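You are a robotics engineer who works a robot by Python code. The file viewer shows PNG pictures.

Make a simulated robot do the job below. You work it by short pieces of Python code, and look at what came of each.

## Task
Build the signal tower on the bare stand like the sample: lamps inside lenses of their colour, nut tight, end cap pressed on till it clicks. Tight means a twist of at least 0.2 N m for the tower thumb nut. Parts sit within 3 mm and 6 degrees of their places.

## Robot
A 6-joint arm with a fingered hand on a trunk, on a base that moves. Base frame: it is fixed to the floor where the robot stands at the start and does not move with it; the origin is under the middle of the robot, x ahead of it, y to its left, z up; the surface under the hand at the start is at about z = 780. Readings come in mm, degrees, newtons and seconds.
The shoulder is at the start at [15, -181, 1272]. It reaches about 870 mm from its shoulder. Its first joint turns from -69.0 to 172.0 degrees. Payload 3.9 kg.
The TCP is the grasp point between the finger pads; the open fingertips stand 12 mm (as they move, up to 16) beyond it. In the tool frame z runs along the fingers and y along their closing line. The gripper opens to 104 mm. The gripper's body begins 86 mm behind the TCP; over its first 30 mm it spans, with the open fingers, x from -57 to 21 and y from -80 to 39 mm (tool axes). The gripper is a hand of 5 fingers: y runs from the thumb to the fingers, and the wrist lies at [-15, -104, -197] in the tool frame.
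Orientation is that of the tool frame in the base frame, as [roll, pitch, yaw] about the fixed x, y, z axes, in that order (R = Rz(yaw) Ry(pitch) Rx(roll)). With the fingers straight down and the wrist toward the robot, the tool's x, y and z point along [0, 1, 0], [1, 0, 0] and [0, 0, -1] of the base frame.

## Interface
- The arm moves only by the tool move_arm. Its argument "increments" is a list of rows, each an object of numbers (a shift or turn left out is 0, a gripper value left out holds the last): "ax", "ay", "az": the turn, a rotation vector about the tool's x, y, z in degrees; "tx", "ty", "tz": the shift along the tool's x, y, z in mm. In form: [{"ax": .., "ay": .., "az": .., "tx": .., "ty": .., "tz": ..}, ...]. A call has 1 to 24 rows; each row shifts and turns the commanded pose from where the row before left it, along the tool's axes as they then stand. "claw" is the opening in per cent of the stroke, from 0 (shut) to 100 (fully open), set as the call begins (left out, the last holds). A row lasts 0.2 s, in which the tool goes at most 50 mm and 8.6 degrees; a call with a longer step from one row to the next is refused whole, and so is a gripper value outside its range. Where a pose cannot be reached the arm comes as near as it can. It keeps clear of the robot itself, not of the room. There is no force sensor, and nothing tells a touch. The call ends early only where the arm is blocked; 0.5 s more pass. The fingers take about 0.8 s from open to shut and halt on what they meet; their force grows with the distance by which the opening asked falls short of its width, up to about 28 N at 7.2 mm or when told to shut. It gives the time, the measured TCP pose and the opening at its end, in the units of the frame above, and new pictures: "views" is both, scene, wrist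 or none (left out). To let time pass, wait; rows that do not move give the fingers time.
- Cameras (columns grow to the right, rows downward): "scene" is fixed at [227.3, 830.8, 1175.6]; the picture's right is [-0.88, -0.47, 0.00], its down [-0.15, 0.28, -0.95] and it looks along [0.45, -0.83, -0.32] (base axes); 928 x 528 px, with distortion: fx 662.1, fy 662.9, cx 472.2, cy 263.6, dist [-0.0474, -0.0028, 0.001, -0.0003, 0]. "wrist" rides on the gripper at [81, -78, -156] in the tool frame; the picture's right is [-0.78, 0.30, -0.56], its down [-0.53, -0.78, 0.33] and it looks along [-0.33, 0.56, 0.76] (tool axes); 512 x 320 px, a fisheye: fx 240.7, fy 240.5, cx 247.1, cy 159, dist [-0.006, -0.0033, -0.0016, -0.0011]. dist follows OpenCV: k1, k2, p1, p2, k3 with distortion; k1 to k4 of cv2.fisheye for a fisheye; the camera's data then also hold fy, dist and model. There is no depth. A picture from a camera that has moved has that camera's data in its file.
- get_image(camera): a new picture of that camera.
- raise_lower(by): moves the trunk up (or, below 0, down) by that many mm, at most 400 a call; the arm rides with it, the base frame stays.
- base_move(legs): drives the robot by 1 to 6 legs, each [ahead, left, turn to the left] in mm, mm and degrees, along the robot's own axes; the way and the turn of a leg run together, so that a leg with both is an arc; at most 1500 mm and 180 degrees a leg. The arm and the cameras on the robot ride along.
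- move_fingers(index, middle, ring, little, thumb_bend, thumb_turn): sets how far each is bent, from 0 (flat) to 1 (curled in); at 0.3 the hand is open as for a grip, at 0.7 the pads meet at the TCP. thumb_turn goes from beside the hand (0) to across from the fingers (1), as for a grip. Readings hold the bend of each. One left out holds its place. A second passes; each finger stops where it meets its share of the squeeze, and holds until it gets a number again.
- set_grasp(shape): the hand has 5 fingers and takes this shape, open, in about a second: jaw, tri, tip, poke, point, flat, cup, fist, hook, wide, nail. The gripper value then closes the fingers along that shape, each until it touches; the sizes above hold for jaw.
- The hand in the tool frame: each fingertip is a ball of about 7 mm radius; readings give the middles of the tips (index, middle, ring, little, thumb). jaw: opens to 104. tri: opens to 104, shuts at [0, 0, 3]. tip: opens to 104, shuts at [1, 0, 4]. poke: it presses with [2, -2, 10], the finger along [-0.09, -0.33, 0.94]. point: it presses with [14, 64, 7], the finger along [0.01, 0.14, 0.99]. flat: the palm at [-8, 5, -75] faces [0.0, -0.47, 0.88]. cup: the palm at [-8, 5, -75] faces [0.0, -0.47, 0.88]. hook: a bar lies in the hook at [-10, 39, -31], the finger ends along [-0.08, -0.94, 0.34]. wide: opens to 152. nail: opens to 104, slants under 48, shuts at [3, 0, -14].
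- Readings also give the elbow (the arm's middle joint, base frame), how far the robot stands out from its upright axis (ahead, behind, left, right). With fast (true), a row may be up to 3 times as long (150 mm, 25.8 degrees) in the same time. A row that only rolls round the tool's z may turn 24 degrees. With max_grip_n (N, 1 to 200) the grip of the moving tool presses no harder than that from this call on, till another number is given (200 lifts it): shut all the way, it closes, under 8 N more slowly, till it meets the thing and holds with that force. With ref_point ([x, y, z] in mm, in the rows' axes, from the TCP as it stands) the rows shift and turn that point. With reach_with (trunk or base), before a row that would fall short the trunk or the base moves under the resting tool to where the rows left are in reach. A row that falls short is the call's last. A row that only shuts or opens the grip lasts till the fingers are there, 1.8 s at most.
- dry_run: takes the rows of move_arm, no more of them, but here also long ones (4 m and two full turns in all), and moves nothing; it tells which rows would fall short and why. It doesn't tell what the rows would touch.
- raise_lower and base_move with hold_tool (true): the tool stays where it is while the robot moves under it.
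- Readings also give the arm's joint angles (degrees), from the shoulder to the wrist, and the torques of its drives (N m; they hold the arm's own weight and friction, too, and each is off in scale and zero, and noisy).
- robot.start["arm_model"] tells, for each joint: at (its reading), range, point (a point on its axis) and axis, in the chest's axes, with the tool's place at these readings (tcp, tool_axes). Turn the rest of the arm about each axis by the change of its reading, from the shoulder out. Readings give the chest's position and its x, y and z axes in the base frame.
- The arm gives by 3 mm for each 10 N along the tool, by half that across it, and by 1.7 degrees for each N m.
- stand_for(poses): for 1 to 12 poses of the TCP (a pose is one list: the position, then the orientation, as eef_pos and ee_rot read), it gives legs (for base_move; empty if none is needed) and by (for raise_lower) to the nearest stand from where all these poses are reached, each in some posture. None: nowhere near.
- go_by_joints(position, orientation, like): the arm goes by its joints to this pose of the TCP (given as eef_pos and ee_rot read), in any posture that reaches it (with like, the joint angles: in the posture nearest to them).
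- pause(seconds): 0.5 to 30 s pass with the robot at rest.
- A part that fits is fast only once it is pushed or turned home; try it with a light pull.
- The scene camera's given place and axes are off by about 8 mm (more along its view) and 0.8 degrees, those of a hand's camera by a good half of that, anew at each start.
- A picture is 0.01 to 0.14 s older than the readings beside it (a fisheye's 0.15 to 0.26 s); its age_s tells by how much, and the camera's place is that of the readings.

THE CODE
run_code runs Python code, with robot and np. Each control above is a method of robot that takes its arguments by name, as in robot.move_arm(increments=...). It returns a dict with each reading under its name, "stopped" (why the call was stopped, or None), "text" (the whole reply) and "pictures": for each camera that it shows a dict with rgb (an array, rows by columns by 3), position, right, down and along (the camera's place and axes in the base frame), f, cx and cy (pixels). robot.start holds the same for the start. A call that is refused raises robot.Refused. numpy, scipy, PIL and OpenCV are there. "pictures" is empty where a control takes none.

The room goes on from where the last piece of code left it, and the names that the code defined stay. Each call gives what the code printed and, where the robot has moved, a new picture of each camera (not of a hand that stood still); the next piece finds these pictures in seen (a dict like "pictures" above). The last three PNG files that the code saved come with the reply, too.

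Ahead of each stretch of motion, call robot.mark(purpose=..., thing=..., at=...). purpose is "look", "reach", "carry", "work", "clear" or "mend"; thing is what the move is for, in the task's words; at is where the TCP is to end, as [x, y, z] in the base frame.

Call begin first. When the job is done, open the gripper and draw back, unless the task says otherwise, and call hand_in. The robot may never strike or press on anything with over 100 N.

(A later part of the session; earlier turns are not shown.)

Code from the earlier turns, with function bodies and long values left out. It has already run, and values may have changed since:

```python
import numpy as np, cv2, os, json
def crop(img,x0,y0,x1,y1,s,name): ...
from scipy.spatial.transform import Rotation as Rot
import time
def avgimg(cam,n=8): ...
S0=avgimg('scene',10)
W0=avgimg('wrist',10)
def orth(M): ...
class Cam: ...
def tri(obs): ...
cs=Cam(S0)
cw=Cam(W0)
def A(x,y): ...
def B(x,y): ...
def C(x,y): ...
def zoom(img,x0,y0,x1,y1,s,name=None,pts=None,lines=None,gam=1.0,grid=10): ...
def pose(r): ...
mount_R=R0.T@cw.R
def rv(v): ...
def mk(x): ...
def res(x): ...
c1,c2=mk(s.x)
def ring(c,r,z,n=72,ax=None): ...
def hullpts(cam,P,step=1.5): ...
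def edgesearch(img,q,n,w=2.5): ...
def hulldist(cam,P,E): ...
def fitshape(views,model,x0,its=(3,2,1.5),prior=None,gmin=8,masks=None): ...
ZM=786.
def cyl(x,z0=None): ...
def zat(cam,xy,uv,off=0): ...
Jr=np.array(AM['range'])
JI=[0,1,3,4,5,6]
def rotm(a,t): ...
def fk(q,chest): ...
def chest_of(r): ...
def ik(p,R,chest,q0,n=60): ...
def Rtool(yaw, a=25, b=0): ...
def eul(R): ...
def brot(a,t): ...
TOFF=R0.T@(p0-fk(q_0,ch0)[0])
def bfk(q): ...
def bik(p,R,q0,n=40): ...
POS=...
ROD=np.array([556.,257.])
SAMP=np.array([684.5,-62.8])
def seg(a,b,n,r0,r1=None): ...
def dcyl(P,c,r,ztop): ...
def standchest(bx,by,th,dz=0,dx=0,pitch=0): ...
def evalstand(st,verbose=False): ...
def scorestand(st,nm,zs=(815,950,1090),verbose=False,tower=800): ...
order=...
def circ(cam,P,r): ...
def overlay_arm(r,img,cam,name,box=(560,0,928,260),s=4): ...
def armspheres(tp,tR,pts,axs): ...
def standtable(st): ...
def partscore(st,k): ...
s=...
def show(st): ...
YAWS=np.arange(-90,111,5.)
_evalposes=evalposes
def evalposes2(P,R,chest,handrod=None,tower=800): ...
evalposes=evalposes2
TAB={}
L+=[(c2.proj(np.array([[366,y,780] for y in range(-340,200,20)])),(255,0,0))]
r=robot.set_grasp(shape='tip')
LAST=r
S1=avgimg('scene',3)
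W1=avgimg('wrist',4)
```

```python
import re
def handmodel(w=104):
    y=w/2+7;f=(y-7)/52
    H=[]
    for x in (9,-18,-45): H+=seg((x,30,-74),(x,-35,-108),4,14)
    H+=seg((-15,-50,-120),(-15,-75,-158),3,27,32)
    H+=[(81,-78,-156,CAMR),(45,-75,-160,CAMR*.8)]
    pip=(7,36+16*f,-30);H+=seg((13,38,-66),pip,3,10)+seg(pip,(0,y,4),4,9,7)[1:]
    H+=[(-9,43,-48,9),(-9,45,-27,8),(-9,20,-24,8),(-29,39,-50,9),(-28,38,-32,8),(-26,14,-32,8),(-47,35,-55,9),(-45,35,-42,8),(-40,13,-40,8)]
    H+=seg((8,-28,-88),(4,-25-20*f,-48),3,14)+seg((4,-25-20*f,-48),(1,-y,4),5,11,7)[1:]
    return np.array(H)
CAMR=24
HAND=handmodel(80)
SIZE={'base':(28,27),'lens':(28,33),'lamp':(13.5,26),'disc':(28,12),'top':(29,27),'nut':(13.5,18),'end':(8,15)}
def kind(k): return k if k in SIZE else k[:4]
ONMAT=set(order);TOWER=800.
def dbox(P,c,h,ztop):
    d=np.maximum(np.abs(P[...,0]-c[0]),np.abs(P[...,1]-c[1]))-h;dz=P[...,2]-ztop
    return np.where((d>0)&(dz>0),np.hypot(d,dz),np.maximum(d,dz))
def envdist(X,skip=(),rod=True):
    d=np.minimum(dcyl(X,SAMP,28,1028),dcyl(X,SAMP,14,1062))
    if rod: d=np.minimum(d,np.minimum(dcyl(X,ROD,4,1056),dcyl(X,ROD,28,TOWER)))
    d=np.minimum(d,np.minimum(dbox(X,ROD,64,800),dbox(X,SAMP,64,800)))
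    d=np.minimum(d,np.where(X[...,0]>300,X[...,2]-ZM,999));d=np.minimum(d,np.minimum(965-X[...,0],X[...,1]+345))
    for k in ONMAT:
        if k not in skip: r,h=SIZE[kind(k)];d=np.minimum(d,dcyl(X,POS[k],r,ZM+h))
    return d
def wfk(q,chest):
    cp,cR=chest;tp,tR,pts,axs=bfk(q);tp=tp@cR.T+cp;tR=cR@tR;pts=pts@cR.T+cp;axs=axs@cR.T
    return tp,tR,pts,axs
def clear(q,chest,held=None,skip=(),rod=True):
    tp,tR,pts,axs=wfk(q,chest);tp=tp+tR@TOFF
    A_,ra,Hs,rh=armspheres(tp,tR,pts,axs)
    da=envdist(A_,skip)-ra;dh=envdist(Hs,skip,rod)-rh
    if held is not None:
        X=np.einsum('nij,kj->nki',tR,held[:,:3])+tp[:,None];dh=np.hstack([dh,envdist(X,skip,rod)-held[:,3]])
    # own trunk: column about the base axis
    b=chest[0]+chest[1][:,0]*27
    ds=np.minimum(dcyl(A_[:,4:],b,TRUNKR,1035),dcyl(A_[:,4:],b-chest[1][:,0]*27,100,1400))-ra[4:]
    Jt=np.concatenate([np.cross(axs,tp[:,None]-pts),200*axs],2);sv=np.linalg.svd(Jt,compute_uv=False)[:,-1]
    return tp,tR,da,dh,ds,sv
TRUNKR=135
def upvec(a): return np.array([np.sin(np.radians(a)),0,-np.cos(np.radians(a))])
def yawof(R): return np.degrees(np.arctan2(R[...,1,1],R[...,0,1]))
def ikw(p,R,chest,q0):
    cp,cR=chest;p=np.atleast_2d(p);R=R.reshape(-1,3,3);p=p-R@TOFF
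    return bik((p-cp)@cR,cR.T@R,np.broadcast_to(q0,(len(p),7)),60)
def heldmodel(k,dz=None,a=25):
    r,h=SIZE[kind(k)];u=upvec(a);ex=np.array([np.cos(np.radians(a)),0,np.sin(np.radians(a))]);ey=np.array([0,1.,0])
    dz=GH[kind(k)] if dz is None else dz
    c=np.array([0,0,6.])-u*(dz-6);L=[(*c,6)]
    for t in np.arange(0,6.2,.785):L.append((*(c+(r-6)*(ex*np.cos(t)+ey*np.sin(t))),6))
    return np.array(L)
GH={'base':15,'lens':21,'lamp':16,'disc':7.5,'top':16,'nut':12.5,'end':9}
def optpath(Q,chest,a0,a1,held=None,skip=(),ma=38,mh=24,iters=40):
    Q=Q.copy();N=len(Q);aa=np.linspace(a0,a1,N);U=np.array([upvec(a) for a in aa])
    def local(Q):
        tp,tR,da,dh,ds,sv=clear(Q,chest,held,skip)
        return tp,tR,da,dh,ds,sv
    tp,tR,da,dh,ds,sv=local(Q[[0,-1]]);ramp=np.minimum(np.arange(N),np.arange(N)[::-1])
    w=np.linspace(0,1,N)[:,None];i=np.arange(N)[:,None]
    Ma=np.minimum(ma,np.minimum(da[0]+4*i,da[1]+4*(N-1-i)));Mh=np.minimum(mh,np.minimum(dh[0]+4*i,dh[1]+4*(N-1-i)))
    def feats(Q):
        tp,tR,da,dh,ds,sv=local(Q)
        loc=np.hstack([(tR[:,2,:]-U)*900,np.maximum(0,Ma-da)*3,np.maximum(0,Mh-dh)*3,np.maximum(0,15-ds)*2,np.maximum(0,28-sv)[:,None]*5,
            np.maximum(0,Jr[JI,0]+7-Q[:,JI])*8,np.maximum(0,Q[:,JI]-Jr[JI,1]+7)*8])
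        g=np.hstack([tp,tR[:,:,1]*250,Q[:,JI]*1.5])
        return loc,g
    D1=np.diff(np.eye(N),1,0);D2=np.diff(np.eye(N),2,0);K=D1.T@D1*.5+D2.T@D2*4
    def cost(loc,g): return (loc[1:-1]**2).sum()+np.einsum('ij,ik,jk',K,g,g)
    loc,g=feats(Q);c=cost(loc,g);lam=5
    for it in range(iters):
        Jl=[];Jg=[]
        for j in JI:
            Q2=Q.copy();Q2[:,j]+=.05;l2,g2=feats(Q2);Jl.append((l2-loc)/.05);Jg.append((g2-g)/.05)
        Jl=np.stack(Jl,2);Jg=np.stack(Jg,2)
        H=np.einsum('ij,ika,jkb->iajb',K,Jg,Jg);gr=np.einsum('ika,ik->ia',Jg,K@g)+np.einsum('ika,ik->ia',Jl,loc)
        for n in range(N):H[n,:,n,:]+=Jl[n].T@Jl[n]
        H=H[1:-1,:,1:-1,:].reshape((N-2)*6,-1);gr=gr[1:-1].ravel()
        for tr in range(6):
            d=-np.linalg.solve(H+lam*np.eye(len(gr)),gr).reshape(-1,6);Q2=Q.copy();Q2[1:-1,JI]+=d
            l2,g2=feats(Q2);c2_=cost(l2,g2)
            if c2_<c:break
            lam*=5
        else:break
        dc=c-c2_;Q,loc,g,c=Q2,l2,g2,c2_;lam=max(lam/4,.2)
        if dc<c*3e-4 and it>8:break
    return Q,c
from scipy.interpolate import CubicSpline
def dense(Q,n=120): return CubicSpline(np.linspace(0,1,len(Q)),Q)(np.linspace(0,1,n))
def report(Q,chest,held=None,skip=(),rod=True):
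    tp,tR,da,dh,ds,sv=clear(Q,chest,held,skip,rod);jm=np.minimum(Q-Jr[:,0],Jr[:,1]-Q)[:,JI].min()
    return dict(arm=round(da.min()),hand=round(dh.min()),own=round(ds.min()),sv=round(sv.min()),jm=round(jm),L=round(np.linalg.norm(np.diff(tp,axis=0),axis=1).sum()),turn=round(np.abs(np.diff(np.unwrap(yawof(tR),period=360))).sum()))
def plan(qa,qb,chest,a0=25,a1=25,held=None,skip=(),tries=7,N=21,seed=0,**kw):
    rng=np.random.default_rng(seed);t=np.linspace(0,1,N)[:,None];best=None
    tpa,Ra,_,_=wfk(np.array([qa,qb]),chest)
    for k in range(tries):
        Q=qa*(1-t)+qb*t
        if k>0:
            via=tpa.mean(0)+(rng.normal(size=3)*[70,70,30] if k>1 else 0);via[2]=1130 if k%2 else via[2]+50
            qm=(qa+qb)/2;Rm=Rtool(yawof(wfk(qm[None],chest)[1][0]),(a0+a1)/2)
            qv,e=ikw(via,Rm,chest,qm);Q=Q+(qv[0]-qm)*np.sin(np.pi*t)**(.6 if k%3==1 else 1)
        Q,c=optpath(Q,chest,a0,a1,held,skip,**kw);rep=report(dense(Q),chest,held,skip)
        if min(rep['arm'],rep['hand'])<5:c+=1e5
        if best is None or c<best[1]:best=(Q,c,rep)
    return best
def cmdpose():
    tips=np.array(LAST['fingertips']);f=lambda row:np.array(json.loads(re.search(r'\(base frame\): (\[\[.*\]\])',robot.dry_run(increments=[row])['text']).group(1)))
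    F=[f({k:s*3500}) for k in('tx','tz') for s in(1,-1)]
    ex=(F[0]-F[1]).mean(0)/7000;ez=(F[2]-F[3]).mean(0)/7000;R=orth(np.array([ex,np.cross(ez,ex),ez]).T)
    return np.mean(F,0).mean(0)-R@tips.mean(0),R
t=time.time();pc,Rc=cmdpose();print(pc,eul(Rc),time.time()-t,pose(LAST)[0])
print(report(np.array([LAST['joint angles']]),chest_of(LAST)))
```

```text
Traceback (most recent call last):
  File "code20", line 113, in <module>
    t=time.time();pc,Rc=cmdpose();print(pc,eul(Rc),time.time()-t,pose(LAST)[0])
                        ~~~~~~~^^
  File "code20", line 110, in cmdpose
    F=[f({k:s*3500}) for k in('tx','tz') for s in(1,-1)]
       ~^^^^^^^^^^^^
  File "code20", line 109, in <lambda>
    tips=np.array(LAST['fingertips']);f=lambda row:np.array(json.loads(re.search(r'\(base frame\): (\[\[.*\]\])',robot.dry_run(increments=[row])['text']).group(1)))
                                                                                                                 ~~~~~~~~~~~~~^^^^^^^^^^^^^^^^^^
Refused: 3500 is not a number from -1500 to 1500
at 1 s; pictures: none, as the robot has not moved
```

```python
def cmdpose():
    tips=np.array(LAST['fingertips']);f=lambda row:np.array(json.loads(re.search(r'\(base frame\): (\[\[.*\]\])',robot.dry_run(increments=[row])['text']).group(1)))
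    F=[f({k:s*1500}) for k in('tx','tz') for s in(1,-1)]
    ex=(F[0]-F[1]).mean(0)/3000;ez=(F[2]-F[3]).mean(0)/3000;R=orth(np.array([ex,np.cross(ez,ex),ez]).T)
    return np.mean(F,0).mean(0)-R@tips.mean(0),R
t=time.time();pc,Rc=cmdpose();print(pc,eul(Rc),time.time()-t,pose(LAST)[0])
print(report(np.array([LAST['joint angles']]),chest_of(LAST)))
stA=(55,315,29,0);chA=standchest(*stA)
def bestpick(k,chest,z=None,yaws=np.arange(-95,111,5.),a=25,verbose=True):
    z=ZM+GH[kind(k)]+5 if z is None else z;out=[]
    for sd in ([45,25,0,70,0,-70,0.],[0,45,0,95,60,-70,-40.],[0,10,0,95,-30,-70,100.]):
        Rs=np.array([Rtool(y,a) for y in yaws]);q,e=ikw(np.tile([*POS[k],z],(len(yaws),1)),Rs,chest,np.array(sd))
        q2,e2=ikw(np.tile([*POS[k],z+55],(len(yaws),1)),Rs,chest,q)
        for i,y in enumerate(yaws):
            if e[i]<1 and e2[i]<1 and q[i,5]<0 and y not in [o[0] for o in out]:
                Q=np.array([q[i],q2[i]]);tp,tR,da,dh,ds,sv=clear(Q,chest,skip=(k,))
                X=np.einsum('nij,kj->nki',tR,HAND[:,:3])+tp[:,None];dt=(np.minimum(np.minimum(dcyl(X,SAMP,28,1028),dcyl(X,ROD,4,1056)),dcyl(X,ROD,28,TOWER))-HAND[:,3]).min()
                rep=report(Q,chest,skip=(k,));rep['tall']=round(dt);rep.pop('L');rep.pop('turn');out.append((y,q[i],q2[i],rep))
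    out.sort(key=lambda o:o[0])
    if verbose:
        for o in out:
            if o[3]['arm']>10 and o[3]['tall']>5:print(o[0],o[1].round(),o[3])
    return {o[0]:o for o in out}
B_=bestpick('base',chA)
def rodcheck(chest,zs=(815,850,900,950,1000,1050,1095),yaws=np.arange(-40,101,10.),a=25):
    for y in yaws:
        q,e=ikw(np.array([[*ROD,z] for z in zs]),np.array([Rtool(y,a)]*len(zs)),chest,np.array([20,40,0,95,60,-70,0.]))
        if e.max()<1:print('rod',y,q[0].round(),q[-1].round(),report(q,chest,rod=True))
rodcheck(chA)
```

```text
[ 490.95 -261.78 1066.87] [np.float64(-179.99998726760845), np.float64(-0.02482816468751104), np.float64(89.96180282059008)] 2.690783977508545 [ 491.8 -263.  1065.5]
{'arm': 23, 'hand': 23, 'own': 85, 'sv': 58, 'jm': 0, 'L': 0, 'turn': 0}
-60.0 [ 52.   4.   0.  16. -46. -50. 120.] {'arm': 46, 'hand': 6, 'own': 107, 'sv': 22, 'jm': 14, 'tall': 138}
-55.0 [ 48.   4.   0.  24. -41. -49. 112.] {'arm': 40, 'hand': 6, 'own': 102, 'sv': 36, 'jm': 22, 'tall': 132}
-50.0 [ 45.   5.   0.  29. -37. -48. 104.] {'arm': 34, 'hand': 6, 'own': 99, 'sv': 44, 'jm': 27, 'tall': 127}
-45.0 [ 43.   6.   0.  33. -33. -46.  97.] {'arm': 27, 'hand': 8, 'own': 98, 'sv': 50, 'jm': 29, 'tall': 123}
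-40.0 [ 42.   7.   0.  37. -28. -45.  89.] {'arm': 19, 'hand': 9, 'own': 98, 'sv': 55, 'jm': 30, 'tall': 121}
-35.0 [ 41.   8.   0.  39. -23. -43.  81.] {'arm': 11, 'hand': 9, 'own': 99, 'sv': 59, 'jm': 31, 'tall': 120}
rod 50.0 [ -1.  38.   0. 101.  70. -66. -11.] [  7.  84.   0. 123. 103. -57.  17.] {'arm': 54, 'hand': 4, 'own': 154, 'sv': 14, 'jm': 21, 'L': 280, 'turn': 0}
rod 60.0 [  5.  37.   0.  95.  74. -74. -22.] [ 19.  68.   0. 117. 101. -78.   8.] {'arm': 49, 'hand': 4, 'own': 150, 'sv': 35, 'jm': 27, 'L': 280, 'turn': 0}
rod 70.0 [ 10.  35.   0.  89.  76. -83. -32.] [ 27.  59.   0. 112. 101. -92.   0.] {'arm': 47, 'hand': 4, 'own': 144, 'sv': 50, 'jm': 23, 'L': 280, 'turn': 0}
rod 80.0 [ 16.  32.   0.  83.  74. -93. -41.] [  33.   52.    0.  106.  101. -104.   -7.] {'arm': 47, 'hand': 4, 'own': 138, 'sv': 61, 'jm': 11, 'L': 280, 'turn': 0}
rod 90.0 [  22.   29.    0.   77.   71. -101.  -51.] [  38.   46.    0.  101.  101. -114.  -13.] {'arm': 44, 'hand': 4, 'own': 133, 'sv': 71, 'jm': 1, 'L': 280, 'turn': 0}
at 1 s; pictures: scene, wrist
```

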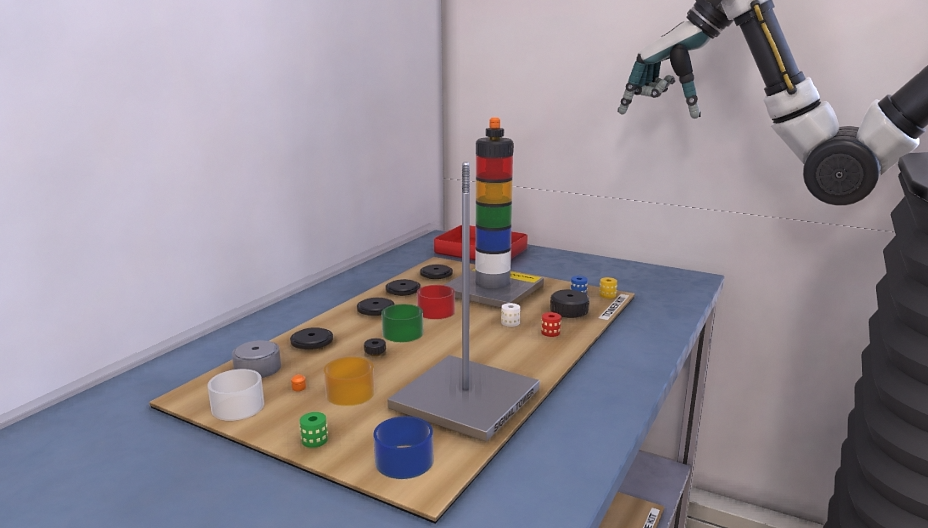

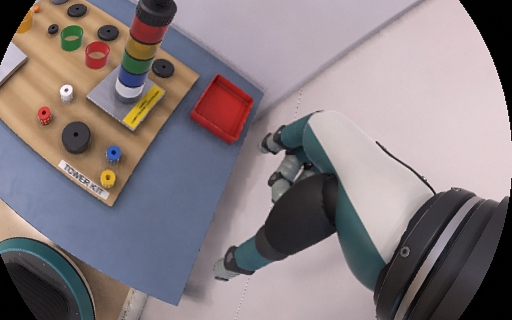

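```python
def rodq(chest,y,z,a=25,xy=None):
    xy=ROD if xy is None else xy
    q,e=ikw(np.array([*xy,900.]),Rtool(y,a),chest,np.array([15,35,0,95,50,-70,0.]));q,e=ikw(np.array([*xy,z]),Rtool(y,a),chest,q[0]);return q[0]
stA2=(55,170,49,0);chA2=standchest(*stA2)
rodcheck(chA2)
for k in ('base','lampW','lensW','disc1'):
    print(k);globals()['B2'+k]=bestpick(k,chA2)
```

```text
rod 80.0 [  2.  43.   0.  95.  80. -71. -25.] [  8.  87.   0. 115. 116. -62.  -2.] {'arm': 48, 'hand': 4, 'own': 171, 'sv': 15, 'jm': 29, 'L': 280, 'turn': 0}
rod 90.0 [  8.  40.   0.  89.  81. -81. -34.] [ 21.  70.   0. 110. 110. -85.  -5.] {'arm': 47, 'hand': 4, 'own': 162, 'sv': 38, 'jm': 30, 'L': 280, 'turn': 0}
rod 100.0 [ 14.  36.   0.  83.  79. -91. -43.] [ 29.  60.   0. 105. 107. -99. -11.] {'arm': 47, 'hand': 4, 'own': 153, 'sv': 53, 'jm': 16, 'L': 280, 'turn': 0}
base
-5.0 [ 33.  22.   0.  51.   8. -42.  54.] {'arm': 11, 'hand': 9, 'own': 128, 'sv': 68, 'jm': 45, 'tall': 142}
0.0 [ 33.  24.   0.  50.  15. -42.  45.] {'arm': 19, 'hand': 9, 'own': 133, 'sv': 63, 'jm': 47, 'tall': 149}
5.0 [ 34.  25.   0.  49.  22. -41.  36.] {'arm': 28, 'hand': 9, 'own': 139, 'sv': 57, 'jm': 47, 'tall': 157}
10.0 [ 36.  26.   0.  47.  29. -42.  26.] {'arm': 38, 'hand': 9, 'own': 146, 'sv': 51, 'jm': 45, 'tall': 161}
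15.0 [ 38.  27.   0.  44.  37. -43.  16.] {'arm': 47, 'hand': 9, 'own': 154, 'sv': 43, 'jm': 42, 'tall': 160}
20.0 [ 42.  28.   0.  38.  43. -44.   5.] {'arm': 54, 'hand': 9, 'own': 162, 'sv': 33, 'jm': 36, 'tall': 160}
25.0 [ 48.  29.   0.  28.  50. -44.  -9.] {'arm': 53, 'hand': 9, 'own': 170, 'sv': 14, 'jm': 26, 'tall': 160}
lampW
-85.0 [ -15.   28.    0.  105.  -14. -103.  146.] {'arm': 84, 'hand': 4, 'own': 120, 'sv': 52, 'jm': 3, 'tall': 58}
-80.0 [-18.  29.   0. 107. -14. -99. 144.] {'arm': 96, 'hand': 0, 'own': 127, 'sv': 49, 'jm': 6, 'tall': 56}
-75.0 [-21.  31.   0. 109. -14. -96. 142.] {'arm': 101, 'hand': -3, 'own': 136, 'sv': 45, 'jm': 10, 'tall': 53}
-70.0 [-24.  33.   0. 110. -13. -92. 141.] {'arm': 100, 'hand': -4, 'own': 146, 'sv': 40, 'jm': 15, 'tall': 51}
-65.0 [-27.  35.   0. 112. -12. -88. 140.] {'arm': 99, 'hand': -4, 'own': 158, 'sv': 33, 'jm': 19, 'tall': 49}
-60.0 [-30.  37.   0. 113. -12. -83. 139.] {'arm': 99, 'hand': -4, 'own': 171, 'sv': 25, 'jm': 20, 'tall': 47}
-55.0 [-34.  40.   0. 113. -11. -79. 139.] {'arm': 84, 'hand': -3, 'own': 185, 'sv': 6, 'jm': 10, 'tall': 45}
lensW
-55.0 [ 53.   4.   0.  15. -46. -60. 131.] {'arm': 66, 'hand': 7, 'own': 111, 'sv': 21, 'jm': 13, 'tall': 149}
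-50.0 [ 48.   5.   0.  26. -43. -60. 123.] {'arm': 65, 'hand': 7, 'own': 104, 'sv': 38, 'jm': 24, 'tall': 141}
-45.0 [ 44.   5.   0.  32. -40. -59. 116.] {'arm': 59, 'hand': 9, 'own': 99, 'sv': 49, 'jm': 28, 'tall': 133}
-40.0 [ 41.   6.   0.  37. -37. -57. 110.] {'arm': 53, 'hand': 11, 'own': 96, 'sv': 57, 'jm': 29, 'tall': 126}
-35.0 [ 39.   7.   0.  41. -34. -55. 103.] {'arm': 46, 'hand': 13, 'own': 94, 'sv': 63, 'jm': 30, 'tall': 120}
-30.0 [ 37.   8.   0.  45. -30. -53.  97.] {'arm': 38, 'hand': 11, 'own': 93, 'sv': 68, 'jm': 31, 'tall': 115}
-25.0 [ 36.   9.   0.  47. -26. -51.  90.] {'arm': 30, 'hand': 10, 'own': 92, 'sv': 71, 'jm': 32, 'tall': 112}
-20.0 [ 35.  10.   0.  50. -21. -49.  84.] {'arm': 20, 'hand': 9, 'own': 93, 'sv': 73, 'jm': 33, 'tall': 109}
-15.0 [ 34.  11.   0.  51. -16. -48.  76.] {'arm': 11, 'hand': 9, 'own': 95, 'sv': 75, 'jm': 34, 'tall': 108}
disc1
-35.0 [ 22.  24.   0.  60. -13. -54.  94.] {'arm': 14, 'hand': 2, 'own': 116, 'sv': 85, 'jm': 47, 'tall': 120}
-30.0 [ 21.  25.   0.  61.  -9. -52.  89.] {'arm': 22, 'hand': 2, 'own': 120, 'sv': 84, 'jm': 48, 'tall': 125}
-25.0 [ 20.  27.   0.  62.  -4. -49.  83.] {'arm': 30, 'hand': 2, 'own': 123, 'sv': 82, 'jm': 50, 'tall': 132}
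-20.0 [ 19.  28.   0.  63.   1. -47.  76.] {'arm': 40, 'hand': 2, 'own': 128, 'sv': 79, 'jm': 51, 'tall': 139}
-15.0 [ 19.  29.   0.  63.   7. -45.  69.] {'arm': 50, 'hand': 2, 'own': 132, 'sv': 75, 'jm': 52, 'tall': 147}
-10.0 [ 19.  31.   0.  63.  13. -43.  62.] {'arm': 60, 'hand': 2, 'own': 137, 'sv': 71, 'jm': 54, 'tall': 151}
-5.0 [ 19.  32.   0.  63.  20. -42.  54.] {'arm': 71, 'hand': 2, 'own': 142, 'sv': 66, 'jm': 55, 'tall': 150}
0.0 [ 20.  34.   0.  62.  27. -42.  45.] {'arm': 80, 'hand': 2, 'own': 148, 'sv': 62, 'jm': 57, 'tall': 149}
5.0 [ 21.  35.   0.  61.  34. -42.  36.] {'arm': 80, 'hand': 2, 'own': 153, 'sv': 58, 'jm': 58, 'tall': 150}
10.0 [ 22.  36.   0.  59.  42. -42.  26.] {'arm': 80, 'hand': 2, 'own': 159, 'sv': 54, 'jm': 57, 'tall': 148}
15.0 [ 24.  37.   0.  56.  49. -43.  15.] {'arm': 81, 'hand': 2, 'own': 165, 'sv': 49, 'jm': 54, 'tall': 146}
20.0 [ 27.  38.   0.  51.  56. -45.   5.] {'arm': 82, 'hand': 2, 'own': 171, 'sv': 44, 'jm': 49, 'tall': 146}
25.0 [ 32.  38.   0.  45.  61. -48.  -6.] {'arm': 85, 'hand': 2, 'own': 178, 'sv': 36, 'jm': 43, 'tall': 147}
30.0 [ 38.  38.   0.  36.  65. -51. -18.] {'arm': 87, 'hand': 2, 'own': 187, 'sv': 22, 'jm': 34, 'tall': 149}
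at 1 s; pictures: none, as the robot has not moved
```

```python
for k in ('lampW','lensW','disc1','lampB'):
    print(k);globals()['B1'+k]=bestpick(k,chA)
t=time.time()
Q,c,rep=plan(B_[-50][2],rodq(chA,65,1095),chA,held=heldmodel('base'),skip=('base',));print(rep,c,time.time()-t)
tp,tR,_,_=wfk(Q,chA);print(np.c_[tp,yawof(tR)][::2])
```

```text
lampW
-95.0 [ -3.  24.   0.  94. -19. -94. 133.] {'arm': 37, 'hand': 7, 'own': 101, 'sv': 76, 'jm': 12, 'tall': 65}
-90.0 [ -5.  26.   0.  96. -18. -91. 130.] {'arm': 51, 'hand': 8, 'own': 107, 'sv': 73, 'jm': 15, 'tall': 62}
-85.0 [ -8.  27.   0.  98. -17. -87. 128.] {'arm': 66, 'hand': 4, 'own': 114, 'sv': 69, 'jm': 19, 'tall': 58}
-80.0 [-10.  29.   0. 100. -15. -84. 126.] {'arm': 81, 'hand': 0, 'own': 122, 'sv': 65, 'jm': 22, 'tall': 56}
-75.0 [-13.  31.   0. 101. -13. -80. 124.] {'arm': 95, 'hand': -3, 'own': 131, 'sv': 61, 'jm': 26, 'tall': 53}
-70.0 [-16.  34.   0. 102. -12. -76. 122.] {'arm': 100, 'hand': -4, 'own': 142, 'sv': 56, 'jm': 31, 'tall': 51}
-65.0 [-18.  36.   0. 103. -10. -72. 121.] {'arm': 99, 'hand': -4, 'own': 153, 'sv': 50, 'jm': 31, 'tall': 49}
-60.0 [-21.  39.   0. 104.  -8. -67. 120.] {'arm': 99, 'hand': -4, 'own': 165, 'sv': 43, 'jm': 30, 'tall': 47}
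-55.0 [-24.  42.   0. 104.  -6. -63. 119.] {'arm': 98, 'hand': -3, 'own': 178, 'sv': 33, 'jm': 30, 'tall': 45}
-50.0 [-26.  45.   0. 104.  -4. -57. 118.] {'arm': 98, 'hand': -2, 'own': 191, 'sv': 19, 'jm': 28, 'tall': 44}
30.0 [-18.  68.   0.  80. 115. -40. -29.] {'arm': 40, 'hand': 10, 'own': 252, 'sv': 16, 'jm': 15, 'tall': 11}
35.0 [-13.  66.   0.  77. 113. -48. -34.] {'arm': 31, 'hand': 10, 'own': 248, 'sv': 24, 'jm': 29, 'tall': 11}
40.0 [ -8.  63.   0.  73. 111. -55. -39.] {'arm': 22, 'hand': 8, 'own': 244, 'sv': 31, 'jm': 37, 'tall': 8}
lensW
-65.0 [ 52.  -5.   0.  16. -52. -60. 130.] {'arm': 99, 'hand': 6, 'own': 85, 'sv': 24, 'jm': 14, 'tall': 150}
-60.0 [ 47.  -4.   0.  26. -49. -59. 122.] {'arm': 96, 'hand': 6, 'own': 77, 'sv': 40, 'jm': 18, 'tall': 151}
-55.0 [ 44.  -4.   0.  32. -47. -58. 114.] {'arm': 94, 'hand': 7, 'own': 70, 'sv': 51, 'jm': 19, 'tall': 149}
-50.0 [ 42.  -3.   0.  37. -44. -56. 107.] {'arm': 92, 'hand': 7, 'own': 66, 'sv': 58, 'jm': 19, 'tall': 141}
-45.0 [ 40.  -2.   0.  41. -40. -53. 101.] {'arm': 92, 'hand': 9, 'own': 63, 'sv': 63, 'jm': 20, 'tall': 133}
-40.0 [ 38.  -2.   0.  44. -37. -51.  94.] {'arm': 90, 'hand': 11, 'own': 62, 'sv': 66, 'jm': 21, 'tall': 126}
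-35.0 [ 37.  -1.   0.  47. -32. -50.  86.] {'arm': 82, 'hand': 13, 'own': 62, 'sv': 68, 'jm': 22, 'tall': 120}
-30.0 [ 36.   0.   0.  49. -27. -48.  79.] {'arm': 74, 'hand': 11, 'own': 64, 'sv': 70, 'jm': 23, 'tall': 115}
-25.0 [ 36.   1.   0.  51. -21. -47.  71.] {'arm': 66, 'hand': 10, 'own': 66, 'sv': 72, 'jm': 24, 'tall': 111}
-20.0 [ 35.   2.   0.  52. -15. -46.  64.] {'arm': 57, 'hand': 9, 'own': 70, 'sv': 74, 'jm': 25, 'tall': 109}
-15.0 [ 35.   4.   0.  53.  -9. -45.  55.] {'arm': 46, 'hand': 9, 'own': 74, 'sv': 76, 'jm': 27, 'tall': 108}
-10.0 [ 36.   5.   0.  54.  -3. -45.  47.] {'arm': 36, 'hand': 9, 'own': 79, 'sv': 77, 'jm': 28, 'tall': 109}
-5.0 [ 36.   6.   0.  54.   4. -46.  39.] {'arm': 25, 'hand': 10, 'own': 84, 'sv': 77, 'jm': 29, 'tall': 111}
0.0 [ 37.   7.   0.  53.  11. -46.  31.] {'arm': 14, 'hand': 10, 'own': 91, 'sv': 74, 'jm': 30, 'tall': 115}
disc1
-20.0 [ 32.  20.   0.  52.   9. -42.  49.] {'arm': 19, 'hand': 2, 'own': 120, 'sv': 68, 'jm': 43, 'tall': 139}
-15.0 [ 33.  21.   0.  51.  16. -42.  40.] {'arm': 29, 'hand': 2, 'own': 125, 'sv': 63, 'jm': 44, 'tall': 147}
-10.0 [ 34.  23.   0.  50.  24. -42.  31.] {'arm': 40, 'hand': 2, 'own': 132, 'sv': 57, 'jm': 46, 'tall': 151}
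-5.0 [ 36.  24.   0.  47.  31. -42.  21.] {'arm': 49, 'hand': 2, 'own': 139, 'sv': 51, 'jm': 45, 'tall': 150}
0.0 [ 39.  25.   0.  44.  38. -43.  11.] {'arm': 58, 'hand': 2, 'own': 147, 'sv': 43, 'jm': 42, 'tall': 149}
5.0 [ 42.  26.   0.  38.  44. -45.   0.] {'arm': 65, 'hand': 2, 'own': 155, 'sv': 32, 'jm': 36, 'tall': 150}
10.0 [ 50.  26.   0.  25.  51. -45. -14.] {'arm': 65, 'hand': 2, 'own': 163, 'sv': 10, 'jm': 23, 'tall': 148}
lampB
35.0 [-12.  69.   0.  44. 132. -68. -64.] {'arm': 44, 'hand': -10, 'own': 254, 'sv': 20, 'jm': 3, 'tall': 51}
40.0 [ -2.  66.   0.  38. 123. -76. -67.] {'arm': 42, 'hand': -6, 'own': 250, 'sv': 20, 'jm': 16, 'tall': 52}
45.0 [ 13.  63.   0.  26. 109. -85. -74.] {'arm': 41, 'hand': -2, 'own': 243, 'sv': 6, 'jm': 24, 'tall': 50}
{'arm': 35, 'hand': 19, 'own': 69, 'sv': 43, 'jm': 25, 'L': 386, 'turn': 115} 13710.6987342767 4.52031946182251
[[ 815.41  317.77  864.75  -50.  ]
 [ 788.17  331.86  897.16  -40.36]
 [ 758.29  342.1   930.36  -30.17]
 [ 729.61  346.39  962.32  -19.32]
 [ 705.5   342.14  991.26   -7.59]
 [ 683.96  332.88 1018.08    4.63]
 [ 662.42  321.5  1043.79   16.94]
 [ 639.33  308.44 1067.99   29.15]
 [ 613.77  293.26 1088.63   41.19]
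 [ 585.5   275.88 1101.32   53.09]
 [ 555.12  257.05 1098.75   65.  ]]
at 1 s; pictures: none, as the robot has not moved
```

```python
from scipy.spatial.transform import Slerp
LOG=[];VIEWS={}
def mkrows(P,Rs,p,R):
    rows=[]
    for p2,R2 in zip(P,Rs):
        d=R.T@(p2-p);a=np.degrees(Rot.from_matrix(R.T@R2).as_rotvec())
        rows.append(dict(tx=float(d[0]),ty=float(d[1]),tz=float(d[2]),ax=float(a[0]),ay=float(a[1]),az=float(a[2])));p,R=p2,R2
    return rows
def timepath(P,Rs,vmax=44,wmax=7.6,acc=16,vend=None,lim=None):
    # resample a dense pose path into 0.2 s rows with eased start and end
    P=np.array(P);rr=Rot.from_matrix(np.array(Rs));dl=np.linalg.norm(np.diff(P,axis=0),axis=1);da=np.degrees((rr[:-1].inv()*rr[1:]).magnitude())
    ds=np.maximum(np.maximum(dl,da*vmax/wmax),1e-6);s=np.r_[0,np.cumsum(ds)]
    sm=(s[:-1]+s[1:])/2;v=np.minimum(vmax,np.minimum(np.sqrt(2*acc*sm+16),np.sqrt(2*acc*(s[-1]-sm)+16)))
    if lim is not None:
        v=np.minimum(v,lim[1:])
        for i in range(1,len(v)):v[i]=min(v[i],np.sqrt(v[i-1]**2+2*acc*ds[i]))
        for i in range(len(v)-2,-1,-1):v[i]=min(v[i],np.sqrt(v[i+1]**2+2*acc*ds[i]))
    T=np.r_[0,np.cumsum(ds/v)];n=max(1,int(np.ceil(T[-1]-.05)));t=np.linspace(0,T[-1],n+1)[1:];si=np.clip(np.interp(t,T,s),0,s[-1])
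    return np.stack([np.interp(si,s,P[:,i]) for i in range(3)],1),Slerp(s,rr)(si).as_matrix()
def line(p1,R1,p2,R2,n=30):
    t=np.linspace(0,1,n);return p1*(1-t[:,None])+p2*t[:,None],Slerp([0,1],Rot.from_matrix(np.array([R1,R2])))(t).as_matrix()
def simq(P,Rs,chest,q0):
    Q=[];E=[];q=np.array(q0,float)
    for p,R in zip(P,Rs):
        q,e=ikw(p,R,chest,q);q=q[0];Q.append(q);E.append(e[0])
    return np.array(Q),max(E)
def send(rows,check=True,**kw):
    global LAST
    if check and len(rows)<=24:
        t=robot.dry_run(increments=rows)['text']
        if not t.startswith('every row'): print('DRY RUN:',t);raise RuntimeError('dry run')
    for i in range(0,len(rows),24):
        r=robot.move_arm(increments=rows[i:i+24],**kw);LAST=r;LOG.append({k:v for k,v in r.items() if k!='pictures'})
        if r['stopped']: print('STOPPED',r['stopped'],r['text']);raise RuntimeError('stopped')
    return r
def brief(r=None):
    r=r or LAST;p,R=pose(r)
    print('t',r['time_s'],'p',p,'yaw %.1f'%yawof(R),'up',R[2].round(3),'w',r['grip_width'],'tips',r['fingertips'][0],r['fingertips'][4],'q',r['joint angles'],'tq',r['joint torques'])
def snap(name,ns=3,nw=4):
    v={'r':LAST,'W':avgimg('wrist',nw) if nw else None,'S':avgimg('scene',ns) if ns else None};VIEWS[name]=v;return v
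VIEWS['v0']={'r':robot.start,'W':W0,'S':S0}
pc,Rc=cmdpose()
tgt=np.array([535,-255,1115.]);Rt=Rtool(-40)
P,Rs=timepath(*line(pc,Rc,tgt,Rt))
Q,e=simq(P,Rs,chest_of(LAST),LAST['joint angles']);print(len(P),e,report(Q,chest_of(LAST)),Q[[0,2,-1]].round())
rows=mkrows(P,Rs,pc,Rc);print(robot.dry_run(increments=rows)['text']);print(tgt+np.array(LAST['fingertips'])@Rt.T)
# sweep of the drive
for t in np.linspace(0,1,11):
    ch=standchest(4.6+t*50.4,t*315,t*29);print(round(t,1),report(Q[-1:],ch),wfk(Q[-1:],ch)[0][0])
```

```text
9 0.14410456531174648 {'arm': 24, 'hand': 1, 'own': 85, 'sv': 58, 'jm': 0, 'L': 62, 'turn': 38} [[  33.    9.    0.  120.    9. -115.    7.]
 [  34.    9.    0.  120.    8. -113.   17.]
 [  38.    5.    0.  117.   -3. -111.   45.]]
every row is in reach
fingertips at the last pose, as now bent (base frame): [[580.0, -291.0, 1112.0], [515.0, -272.0, 1149.0], [500.0, -284.0, 1151.0], [492.0, -292.0, 1151.0], [490.0, -216.0, 1113.0]]
[[ 580.65 -291.6  1111.97]
 [ 515.15 -272.74 1149.5 ]
 [ 500.11 -283.67 1150.8 ]
 [ 492.06 -292.79 1150.86]
 [ 490.57 -215.39 1113.07]]
0.0 {'arm': 38, 'hand': 2, 'own': 85, 'sv': 68, 'jm': 4, 'L': 0, 'turn': 0} [ 535.26 -253.46 1118.81]
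0.1 {'arm': 90, 'hand': 60, 'own': 85, 'sv': 68, 'jm': 4, 'L': 0, 'turn': 0} [ 552.45 -194.79 1118.81]
0.2 {'arm': 142, 'hand': 114, 'own': 85, 'sv': 68, 'jm': 4, 'L': 0, 'turn': 0} [ 568.24 -135.53 1118.81]
0.3 {'arm': 189, 'hand': 69, 'own': 85, 'sv': 68, 'jm': 4, 'L': 0, 'turn': 0} [ 582.61  -75.77 1118.81]
0.4 {'arm': 222, 'hand': 56, 'own': 85, 'sv': 68, 'jm': 4, 'L': 0, 'turn': 0} [ 595.55  -15.58 1118.81]
0.5 {'arm': 185, 'hand': 88, 'own': 85, 'sv': 68, 'jm': 4, 'L': 0, 'turn': 0} [ 607.02   44.98 1118.81]
0.6 {'arm': 185, 'hand': 117, 'own': 85, 'sv': 68, 'jm': 4, 'L': 0, 'turn': 0} [ 617.01  105.83 1118.81]
0.7 {'arm': 162, 'hand': 85, 'own': 85, 'sv': 68, 'jm': 4, 'L': 0, 'turn': 0} [ 625.52  166.89 1118.81]
0.8 {'arm': 129, 'hand': 57, 'own': 85, 'sv': 68, 'jm': 4, 'L': 0, 'turn': 0} [ 632.52  228.09 1118.81]
0.9 {'arm': 107, 'hand': 71, 'own': 85, 'sv': 68, 'jm': 4, 'L': 0, 'turn': 0} [ 638.01  289.35 1118.81]
1.0 {'arm': 100, 'hand': 113, 'own': 85, 'sv': 68, 'jm': 4, 'L': 0, 'turn': 0} [ 642.01  350.59 1118.81]
at 1 s; pictures: scene, wrist
```

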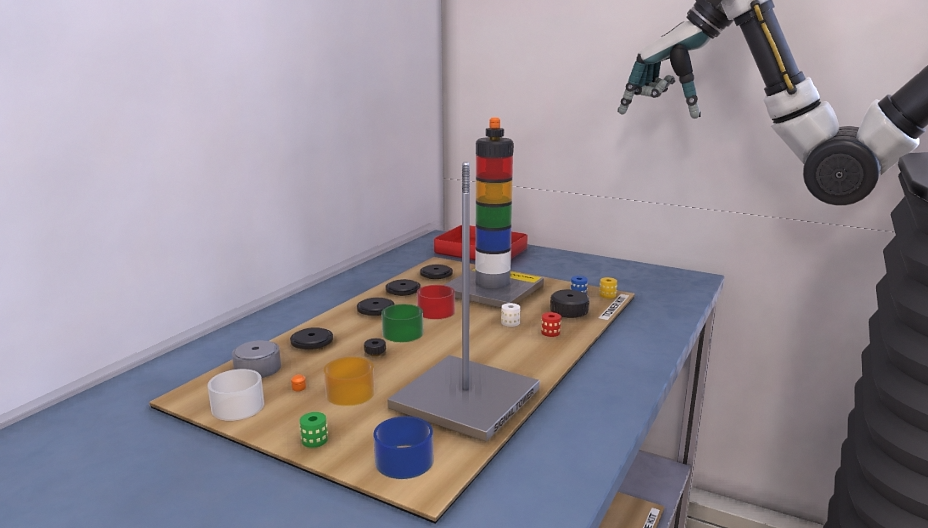

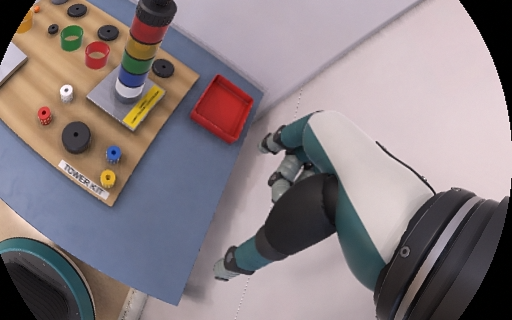

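```python
tgt=np.array([535,-228,1115.]);Rt=Rtool(-40)
P,Rs=timepath(*line(pc,Rc,tgt,Rt))
Q,e=simq(P,Rs,chest_of(LAST),LAST['joint angles']);print(len(P),e,report(Q,chest_of(LAST)),Q[-1].round())
robot.mark(purpose='reach',thing='grey tower base',at=[815,317,806])
send(mkrows(P,Rs,pc,Rc),claw=76);brief();print(tgt,Rt[2])
snap('v1');
print(LAST['text'])
```

```text
9 0.1715080434850502 {'arm': 26, 'hand': 20, 'own': 64, 'sv': 58, 'jm': 0, 'L': 70, 'turn': 38} [  39.   -2.    0.  116.  -10. -111.   42.]
t 3.2 p [ 535.5 -229.3 1114.6] yaw -40.2 up [ 0.42 -0.   -0.91] w 77.1 tips [0.4, 45.9, 4.1] [0.0, -48.4, 3.1] q [38.6, -1.9, 0.0, 116.3, -10.2, -110.3, 41.8] tq [15.11, -0.29, -0.98, 4.27, -0.52, 0.81, -0.02]
[ 535. -228. 1115.] [ 0.42  0.   -0.91]
time_s: 3.2
eef_pos: [535.5, -229.3, 1114.6]
ee_rot: [-180.0, -25.0, 49.8]
grip_width: 77.1
shape: tip
bend: [0.4, 0.93, 0.95, 0.96, 0.4, 0.98]
fingertips: [[0.4, 45.9, 4.1], [-9.0, -3.7, -47.3], [-24.1, -7.1, -55.2], [-36.6, -8.8, -62.1], [0.0, -48.4, 3.1]]
joint angles: [38.6, -1.9, 0.0, 116.3, -10.2, -110.3, 41.8]
joint torques: [15.11, -0.29, -0.98, 4.27, -0.52, 0.81, -0.02]
elbow: [239.9, -168.8, 1024.7]
joints allow a turn about the tool's z of: [10.0, -140.0]
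trunk travel left (down, up): [-375.0, 82.0]
robot x, y, heading: [4.6, -0.7, -0.0]
stands out: [584.0, 284.0, 284.0, 316.0]
chest position: [-22.6, -3.0, 1272.3]
chest axes: [[0.9998, 0.0, -0.0204], [0.0, 1.0, 0.002], [0.0204, -0.002, 0.9998]]
at 3 s; pictures: scene, wrist
```

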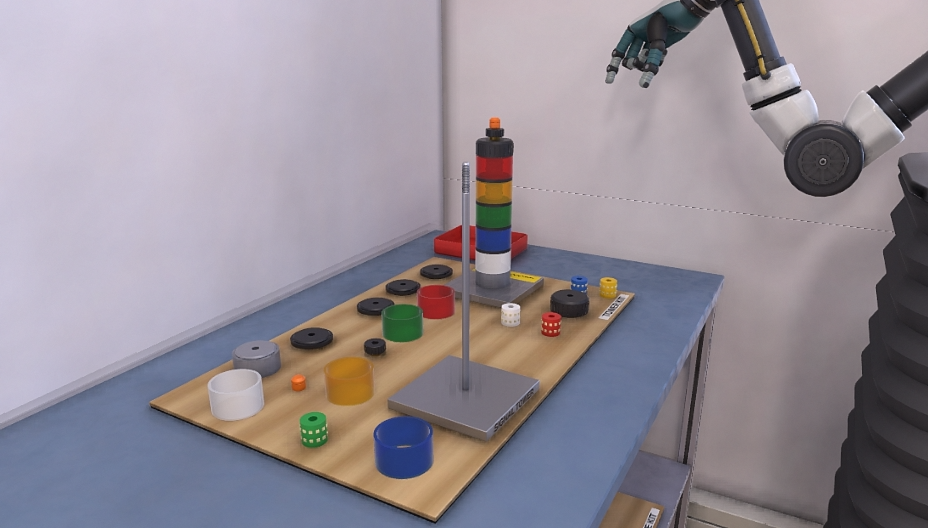

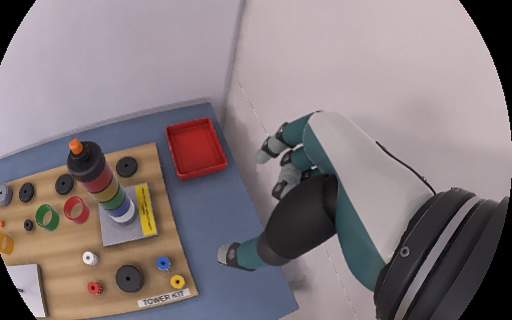

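```python
r=robot.base_move(legs=[[50,316,0],[0,0,29]]);LAST=r;print(r['text'])
snap('v2');
```

```text
time_s: 7.0
eef_pos: [632.1, 374.1, 1115.6]
ee_rot: [-179.9, -25.0, 78.2]
grip_width: 77.1
shape: tip
bend: [0.4, 0.93, 0.95, 0.96, 0.4, 0.98]
fingertips: [[0.4, 45.9, 4.1], [-9.0, -3.7, -47.3], [-24.1, -7.1, -55.2], [-36.6, -8.8, -62.1], [0.0, -48.4, 3.1]]
joint angles: [38.5, -1.8, 0.0, 116.3, -9.8, -110.4, 42.0]
joint torques: [14.84, -0.25, -0.97, 4.25, -0.48, 0.8, 0.02]
elbow: [343.3, 287.8, 1029.2]
trunk travel left (down, up): [-375.0, 82.0]
robot x, y, heading: [51.3, 322.4, 28.6]
stands out: [584.0, 316.0, 284.0, 317.0]
chest position: [31.3, 310.1, 1271.3]
chest axes: [[0.8801, 0.4743, -0.0202], [-0.4744, 0.8803, 0.0022], [0.0188, 0.0077, 0.9998]]
at 7 s; pictures: scene, wrist
```

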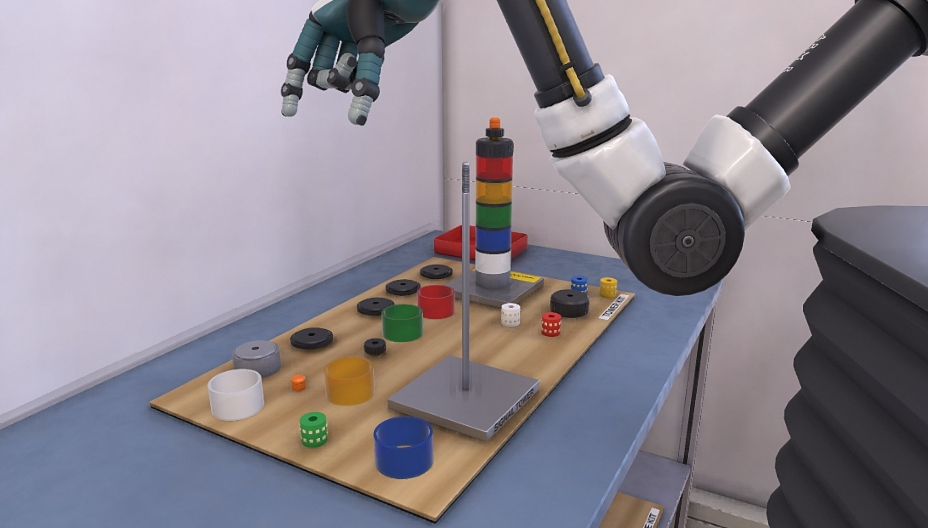

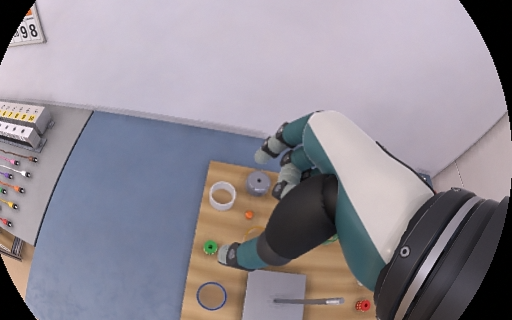

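```python
for n,v in VIEWS.items():
    p,R=pose(v['r']);c=Cam(v['W']);print(n,R.T@(c.pos-p),np.degrees(Rot.from_matrix((R.T@c.R)@mount_R.T).as_rotvec()))
XS=s.x[:6].copy() if len(s.x)>12 else None
CAL={'S':np.r_[c1.pos-cs.pos,np.degrees(Rot.from_matrix(c1.R@cs.R.T).as_rotvec())],
     'W':np.r_[cw.R.T@(c2.pos-cw.pos),np.degrees(Rot.from_matrix(cw.R.T@c2.R).as_rotvec())]}
print(CAL)
def scam(x=None):
    x=CAL['S'] if x is None else x;return Cam(S0,rv(x[3:6])@cs.R,cs.pos+x[:3])
def wcam(W,x=None):
    x=CAL['W'] if x is None else x;c=Cam(W);return Cam(W,c.R@rv(x[3:6]),c.pos+c.R@x[:3])
F3={k:np.array([*POS[k],ZM+SIZE[kind(k)][1]]) for k in order}
F3['top'][2]=813.3;F3['nut'][2]=803
F3['rodtop']=np.array([*ROD,1056.]);F3['sampend']=np.array([*SAMP,1062.])
for n in ('v1','v2'):
    c=wcam(VIEWS[n]['W']);pts=[c.proj(P) for P in F3.values()]
    zoom(VIEWS[n]['W']['fl'],*((0,125,210,320) if n=='v1' else (170,150,390,320)),6.5,n+'.png',pts=pts,gam=.7)
```

```text
v0 [  81.8   -77.27 -157.37] [0. 0. 0.]
v1 [  81.88  -76.9  -157.12] [ 0.01 -0.09 -0.09]
v2 [  81.95  -78.81 -154.96] [ 0.05 -0.13  0.  ]
Traceback (most recent call last):
  File "code27", line 4, in <module>
    XS=s.x[:6].copy() if len(s.x)>12 else None
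                             ^^^
AttributeError: 'tuple' object has no attribute 'x'
at 7 s; pictures: none, as the robot has not moved
```

```python
for n,v in VIEWS.items(): print(n,v['W']['position'],v['r']['eef_pos'])
CAL={'S':np.r_[c1.pos-cs.pos,np.degrees(Rot.from_matrix(c1.R@cs.R.T).as_rotvec())],
     'W':np.r_[cw.R.T@(c2.pos-cw.pos),np.degrees(Rot.from_matrix(cw.R.T@c2.R).as_rotvec())]}
print(CAL)
def scam(x=None):
    x=CAL['S'] if x is None else x;return Cam(S0,rv(x[3:6])@cs.R,cs.pos+x[:3])
def wcam(W,x=None):
    x=CAL['W'] if x is None else x;c=Cam(W);return Cam(W,c.R@rv(x[3:6]),c.pos+c.R@x[:3])
F3={k:np.array([*POS[k],ZM+SIZE[kind(k)][1]]) for k in order}
F3['top'][2]=813.3;F3['nut'][2]=803
F3['rodtop']=np.array([*ROD,1056.]);F3['sampend']=np.array([*SAMP,1062.])
for n in ('v1','v2'):
    c=wcam(VIEWS[n]['W']);pts=[c.proj(P) for P in F3.values()]
    zoom(VIEWS[n]['W']['fl'],*((0,125,210,320) if n=='v1' else (170,150,390,320)),6.5,n+'.png',pts=pts,gam=.7)
c=scam();p,R=pose(LAST);T=p+np.array(LAST['fingertips'])@R.T
zoom(VIEWS['v2']['S']['fl'],260,0,450,140,7,'a.png',lines=[circ(c,t,7) for t in T],gam=.7)
```

```text
v0 [ 414.8 -181.7 1222.7] [491.8, -263.5, 1065.2]
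v1 [ 481.8 -173.7 1291.6] [535.5, -229.3, 1114.6]
v2 [ 557.   398.7 1290.8] [632.1, 374.1, 1115.6]
{'S': array([ 6.85,  0.62, -1.46,  0.04,  0.11,  0.42]), 'W': array([-2.2 ,  4.8 , -2.4 ,  0.18, -0.08,  0.29])}
at 7 s; pictures: v1.png, v2.png, a.png
```

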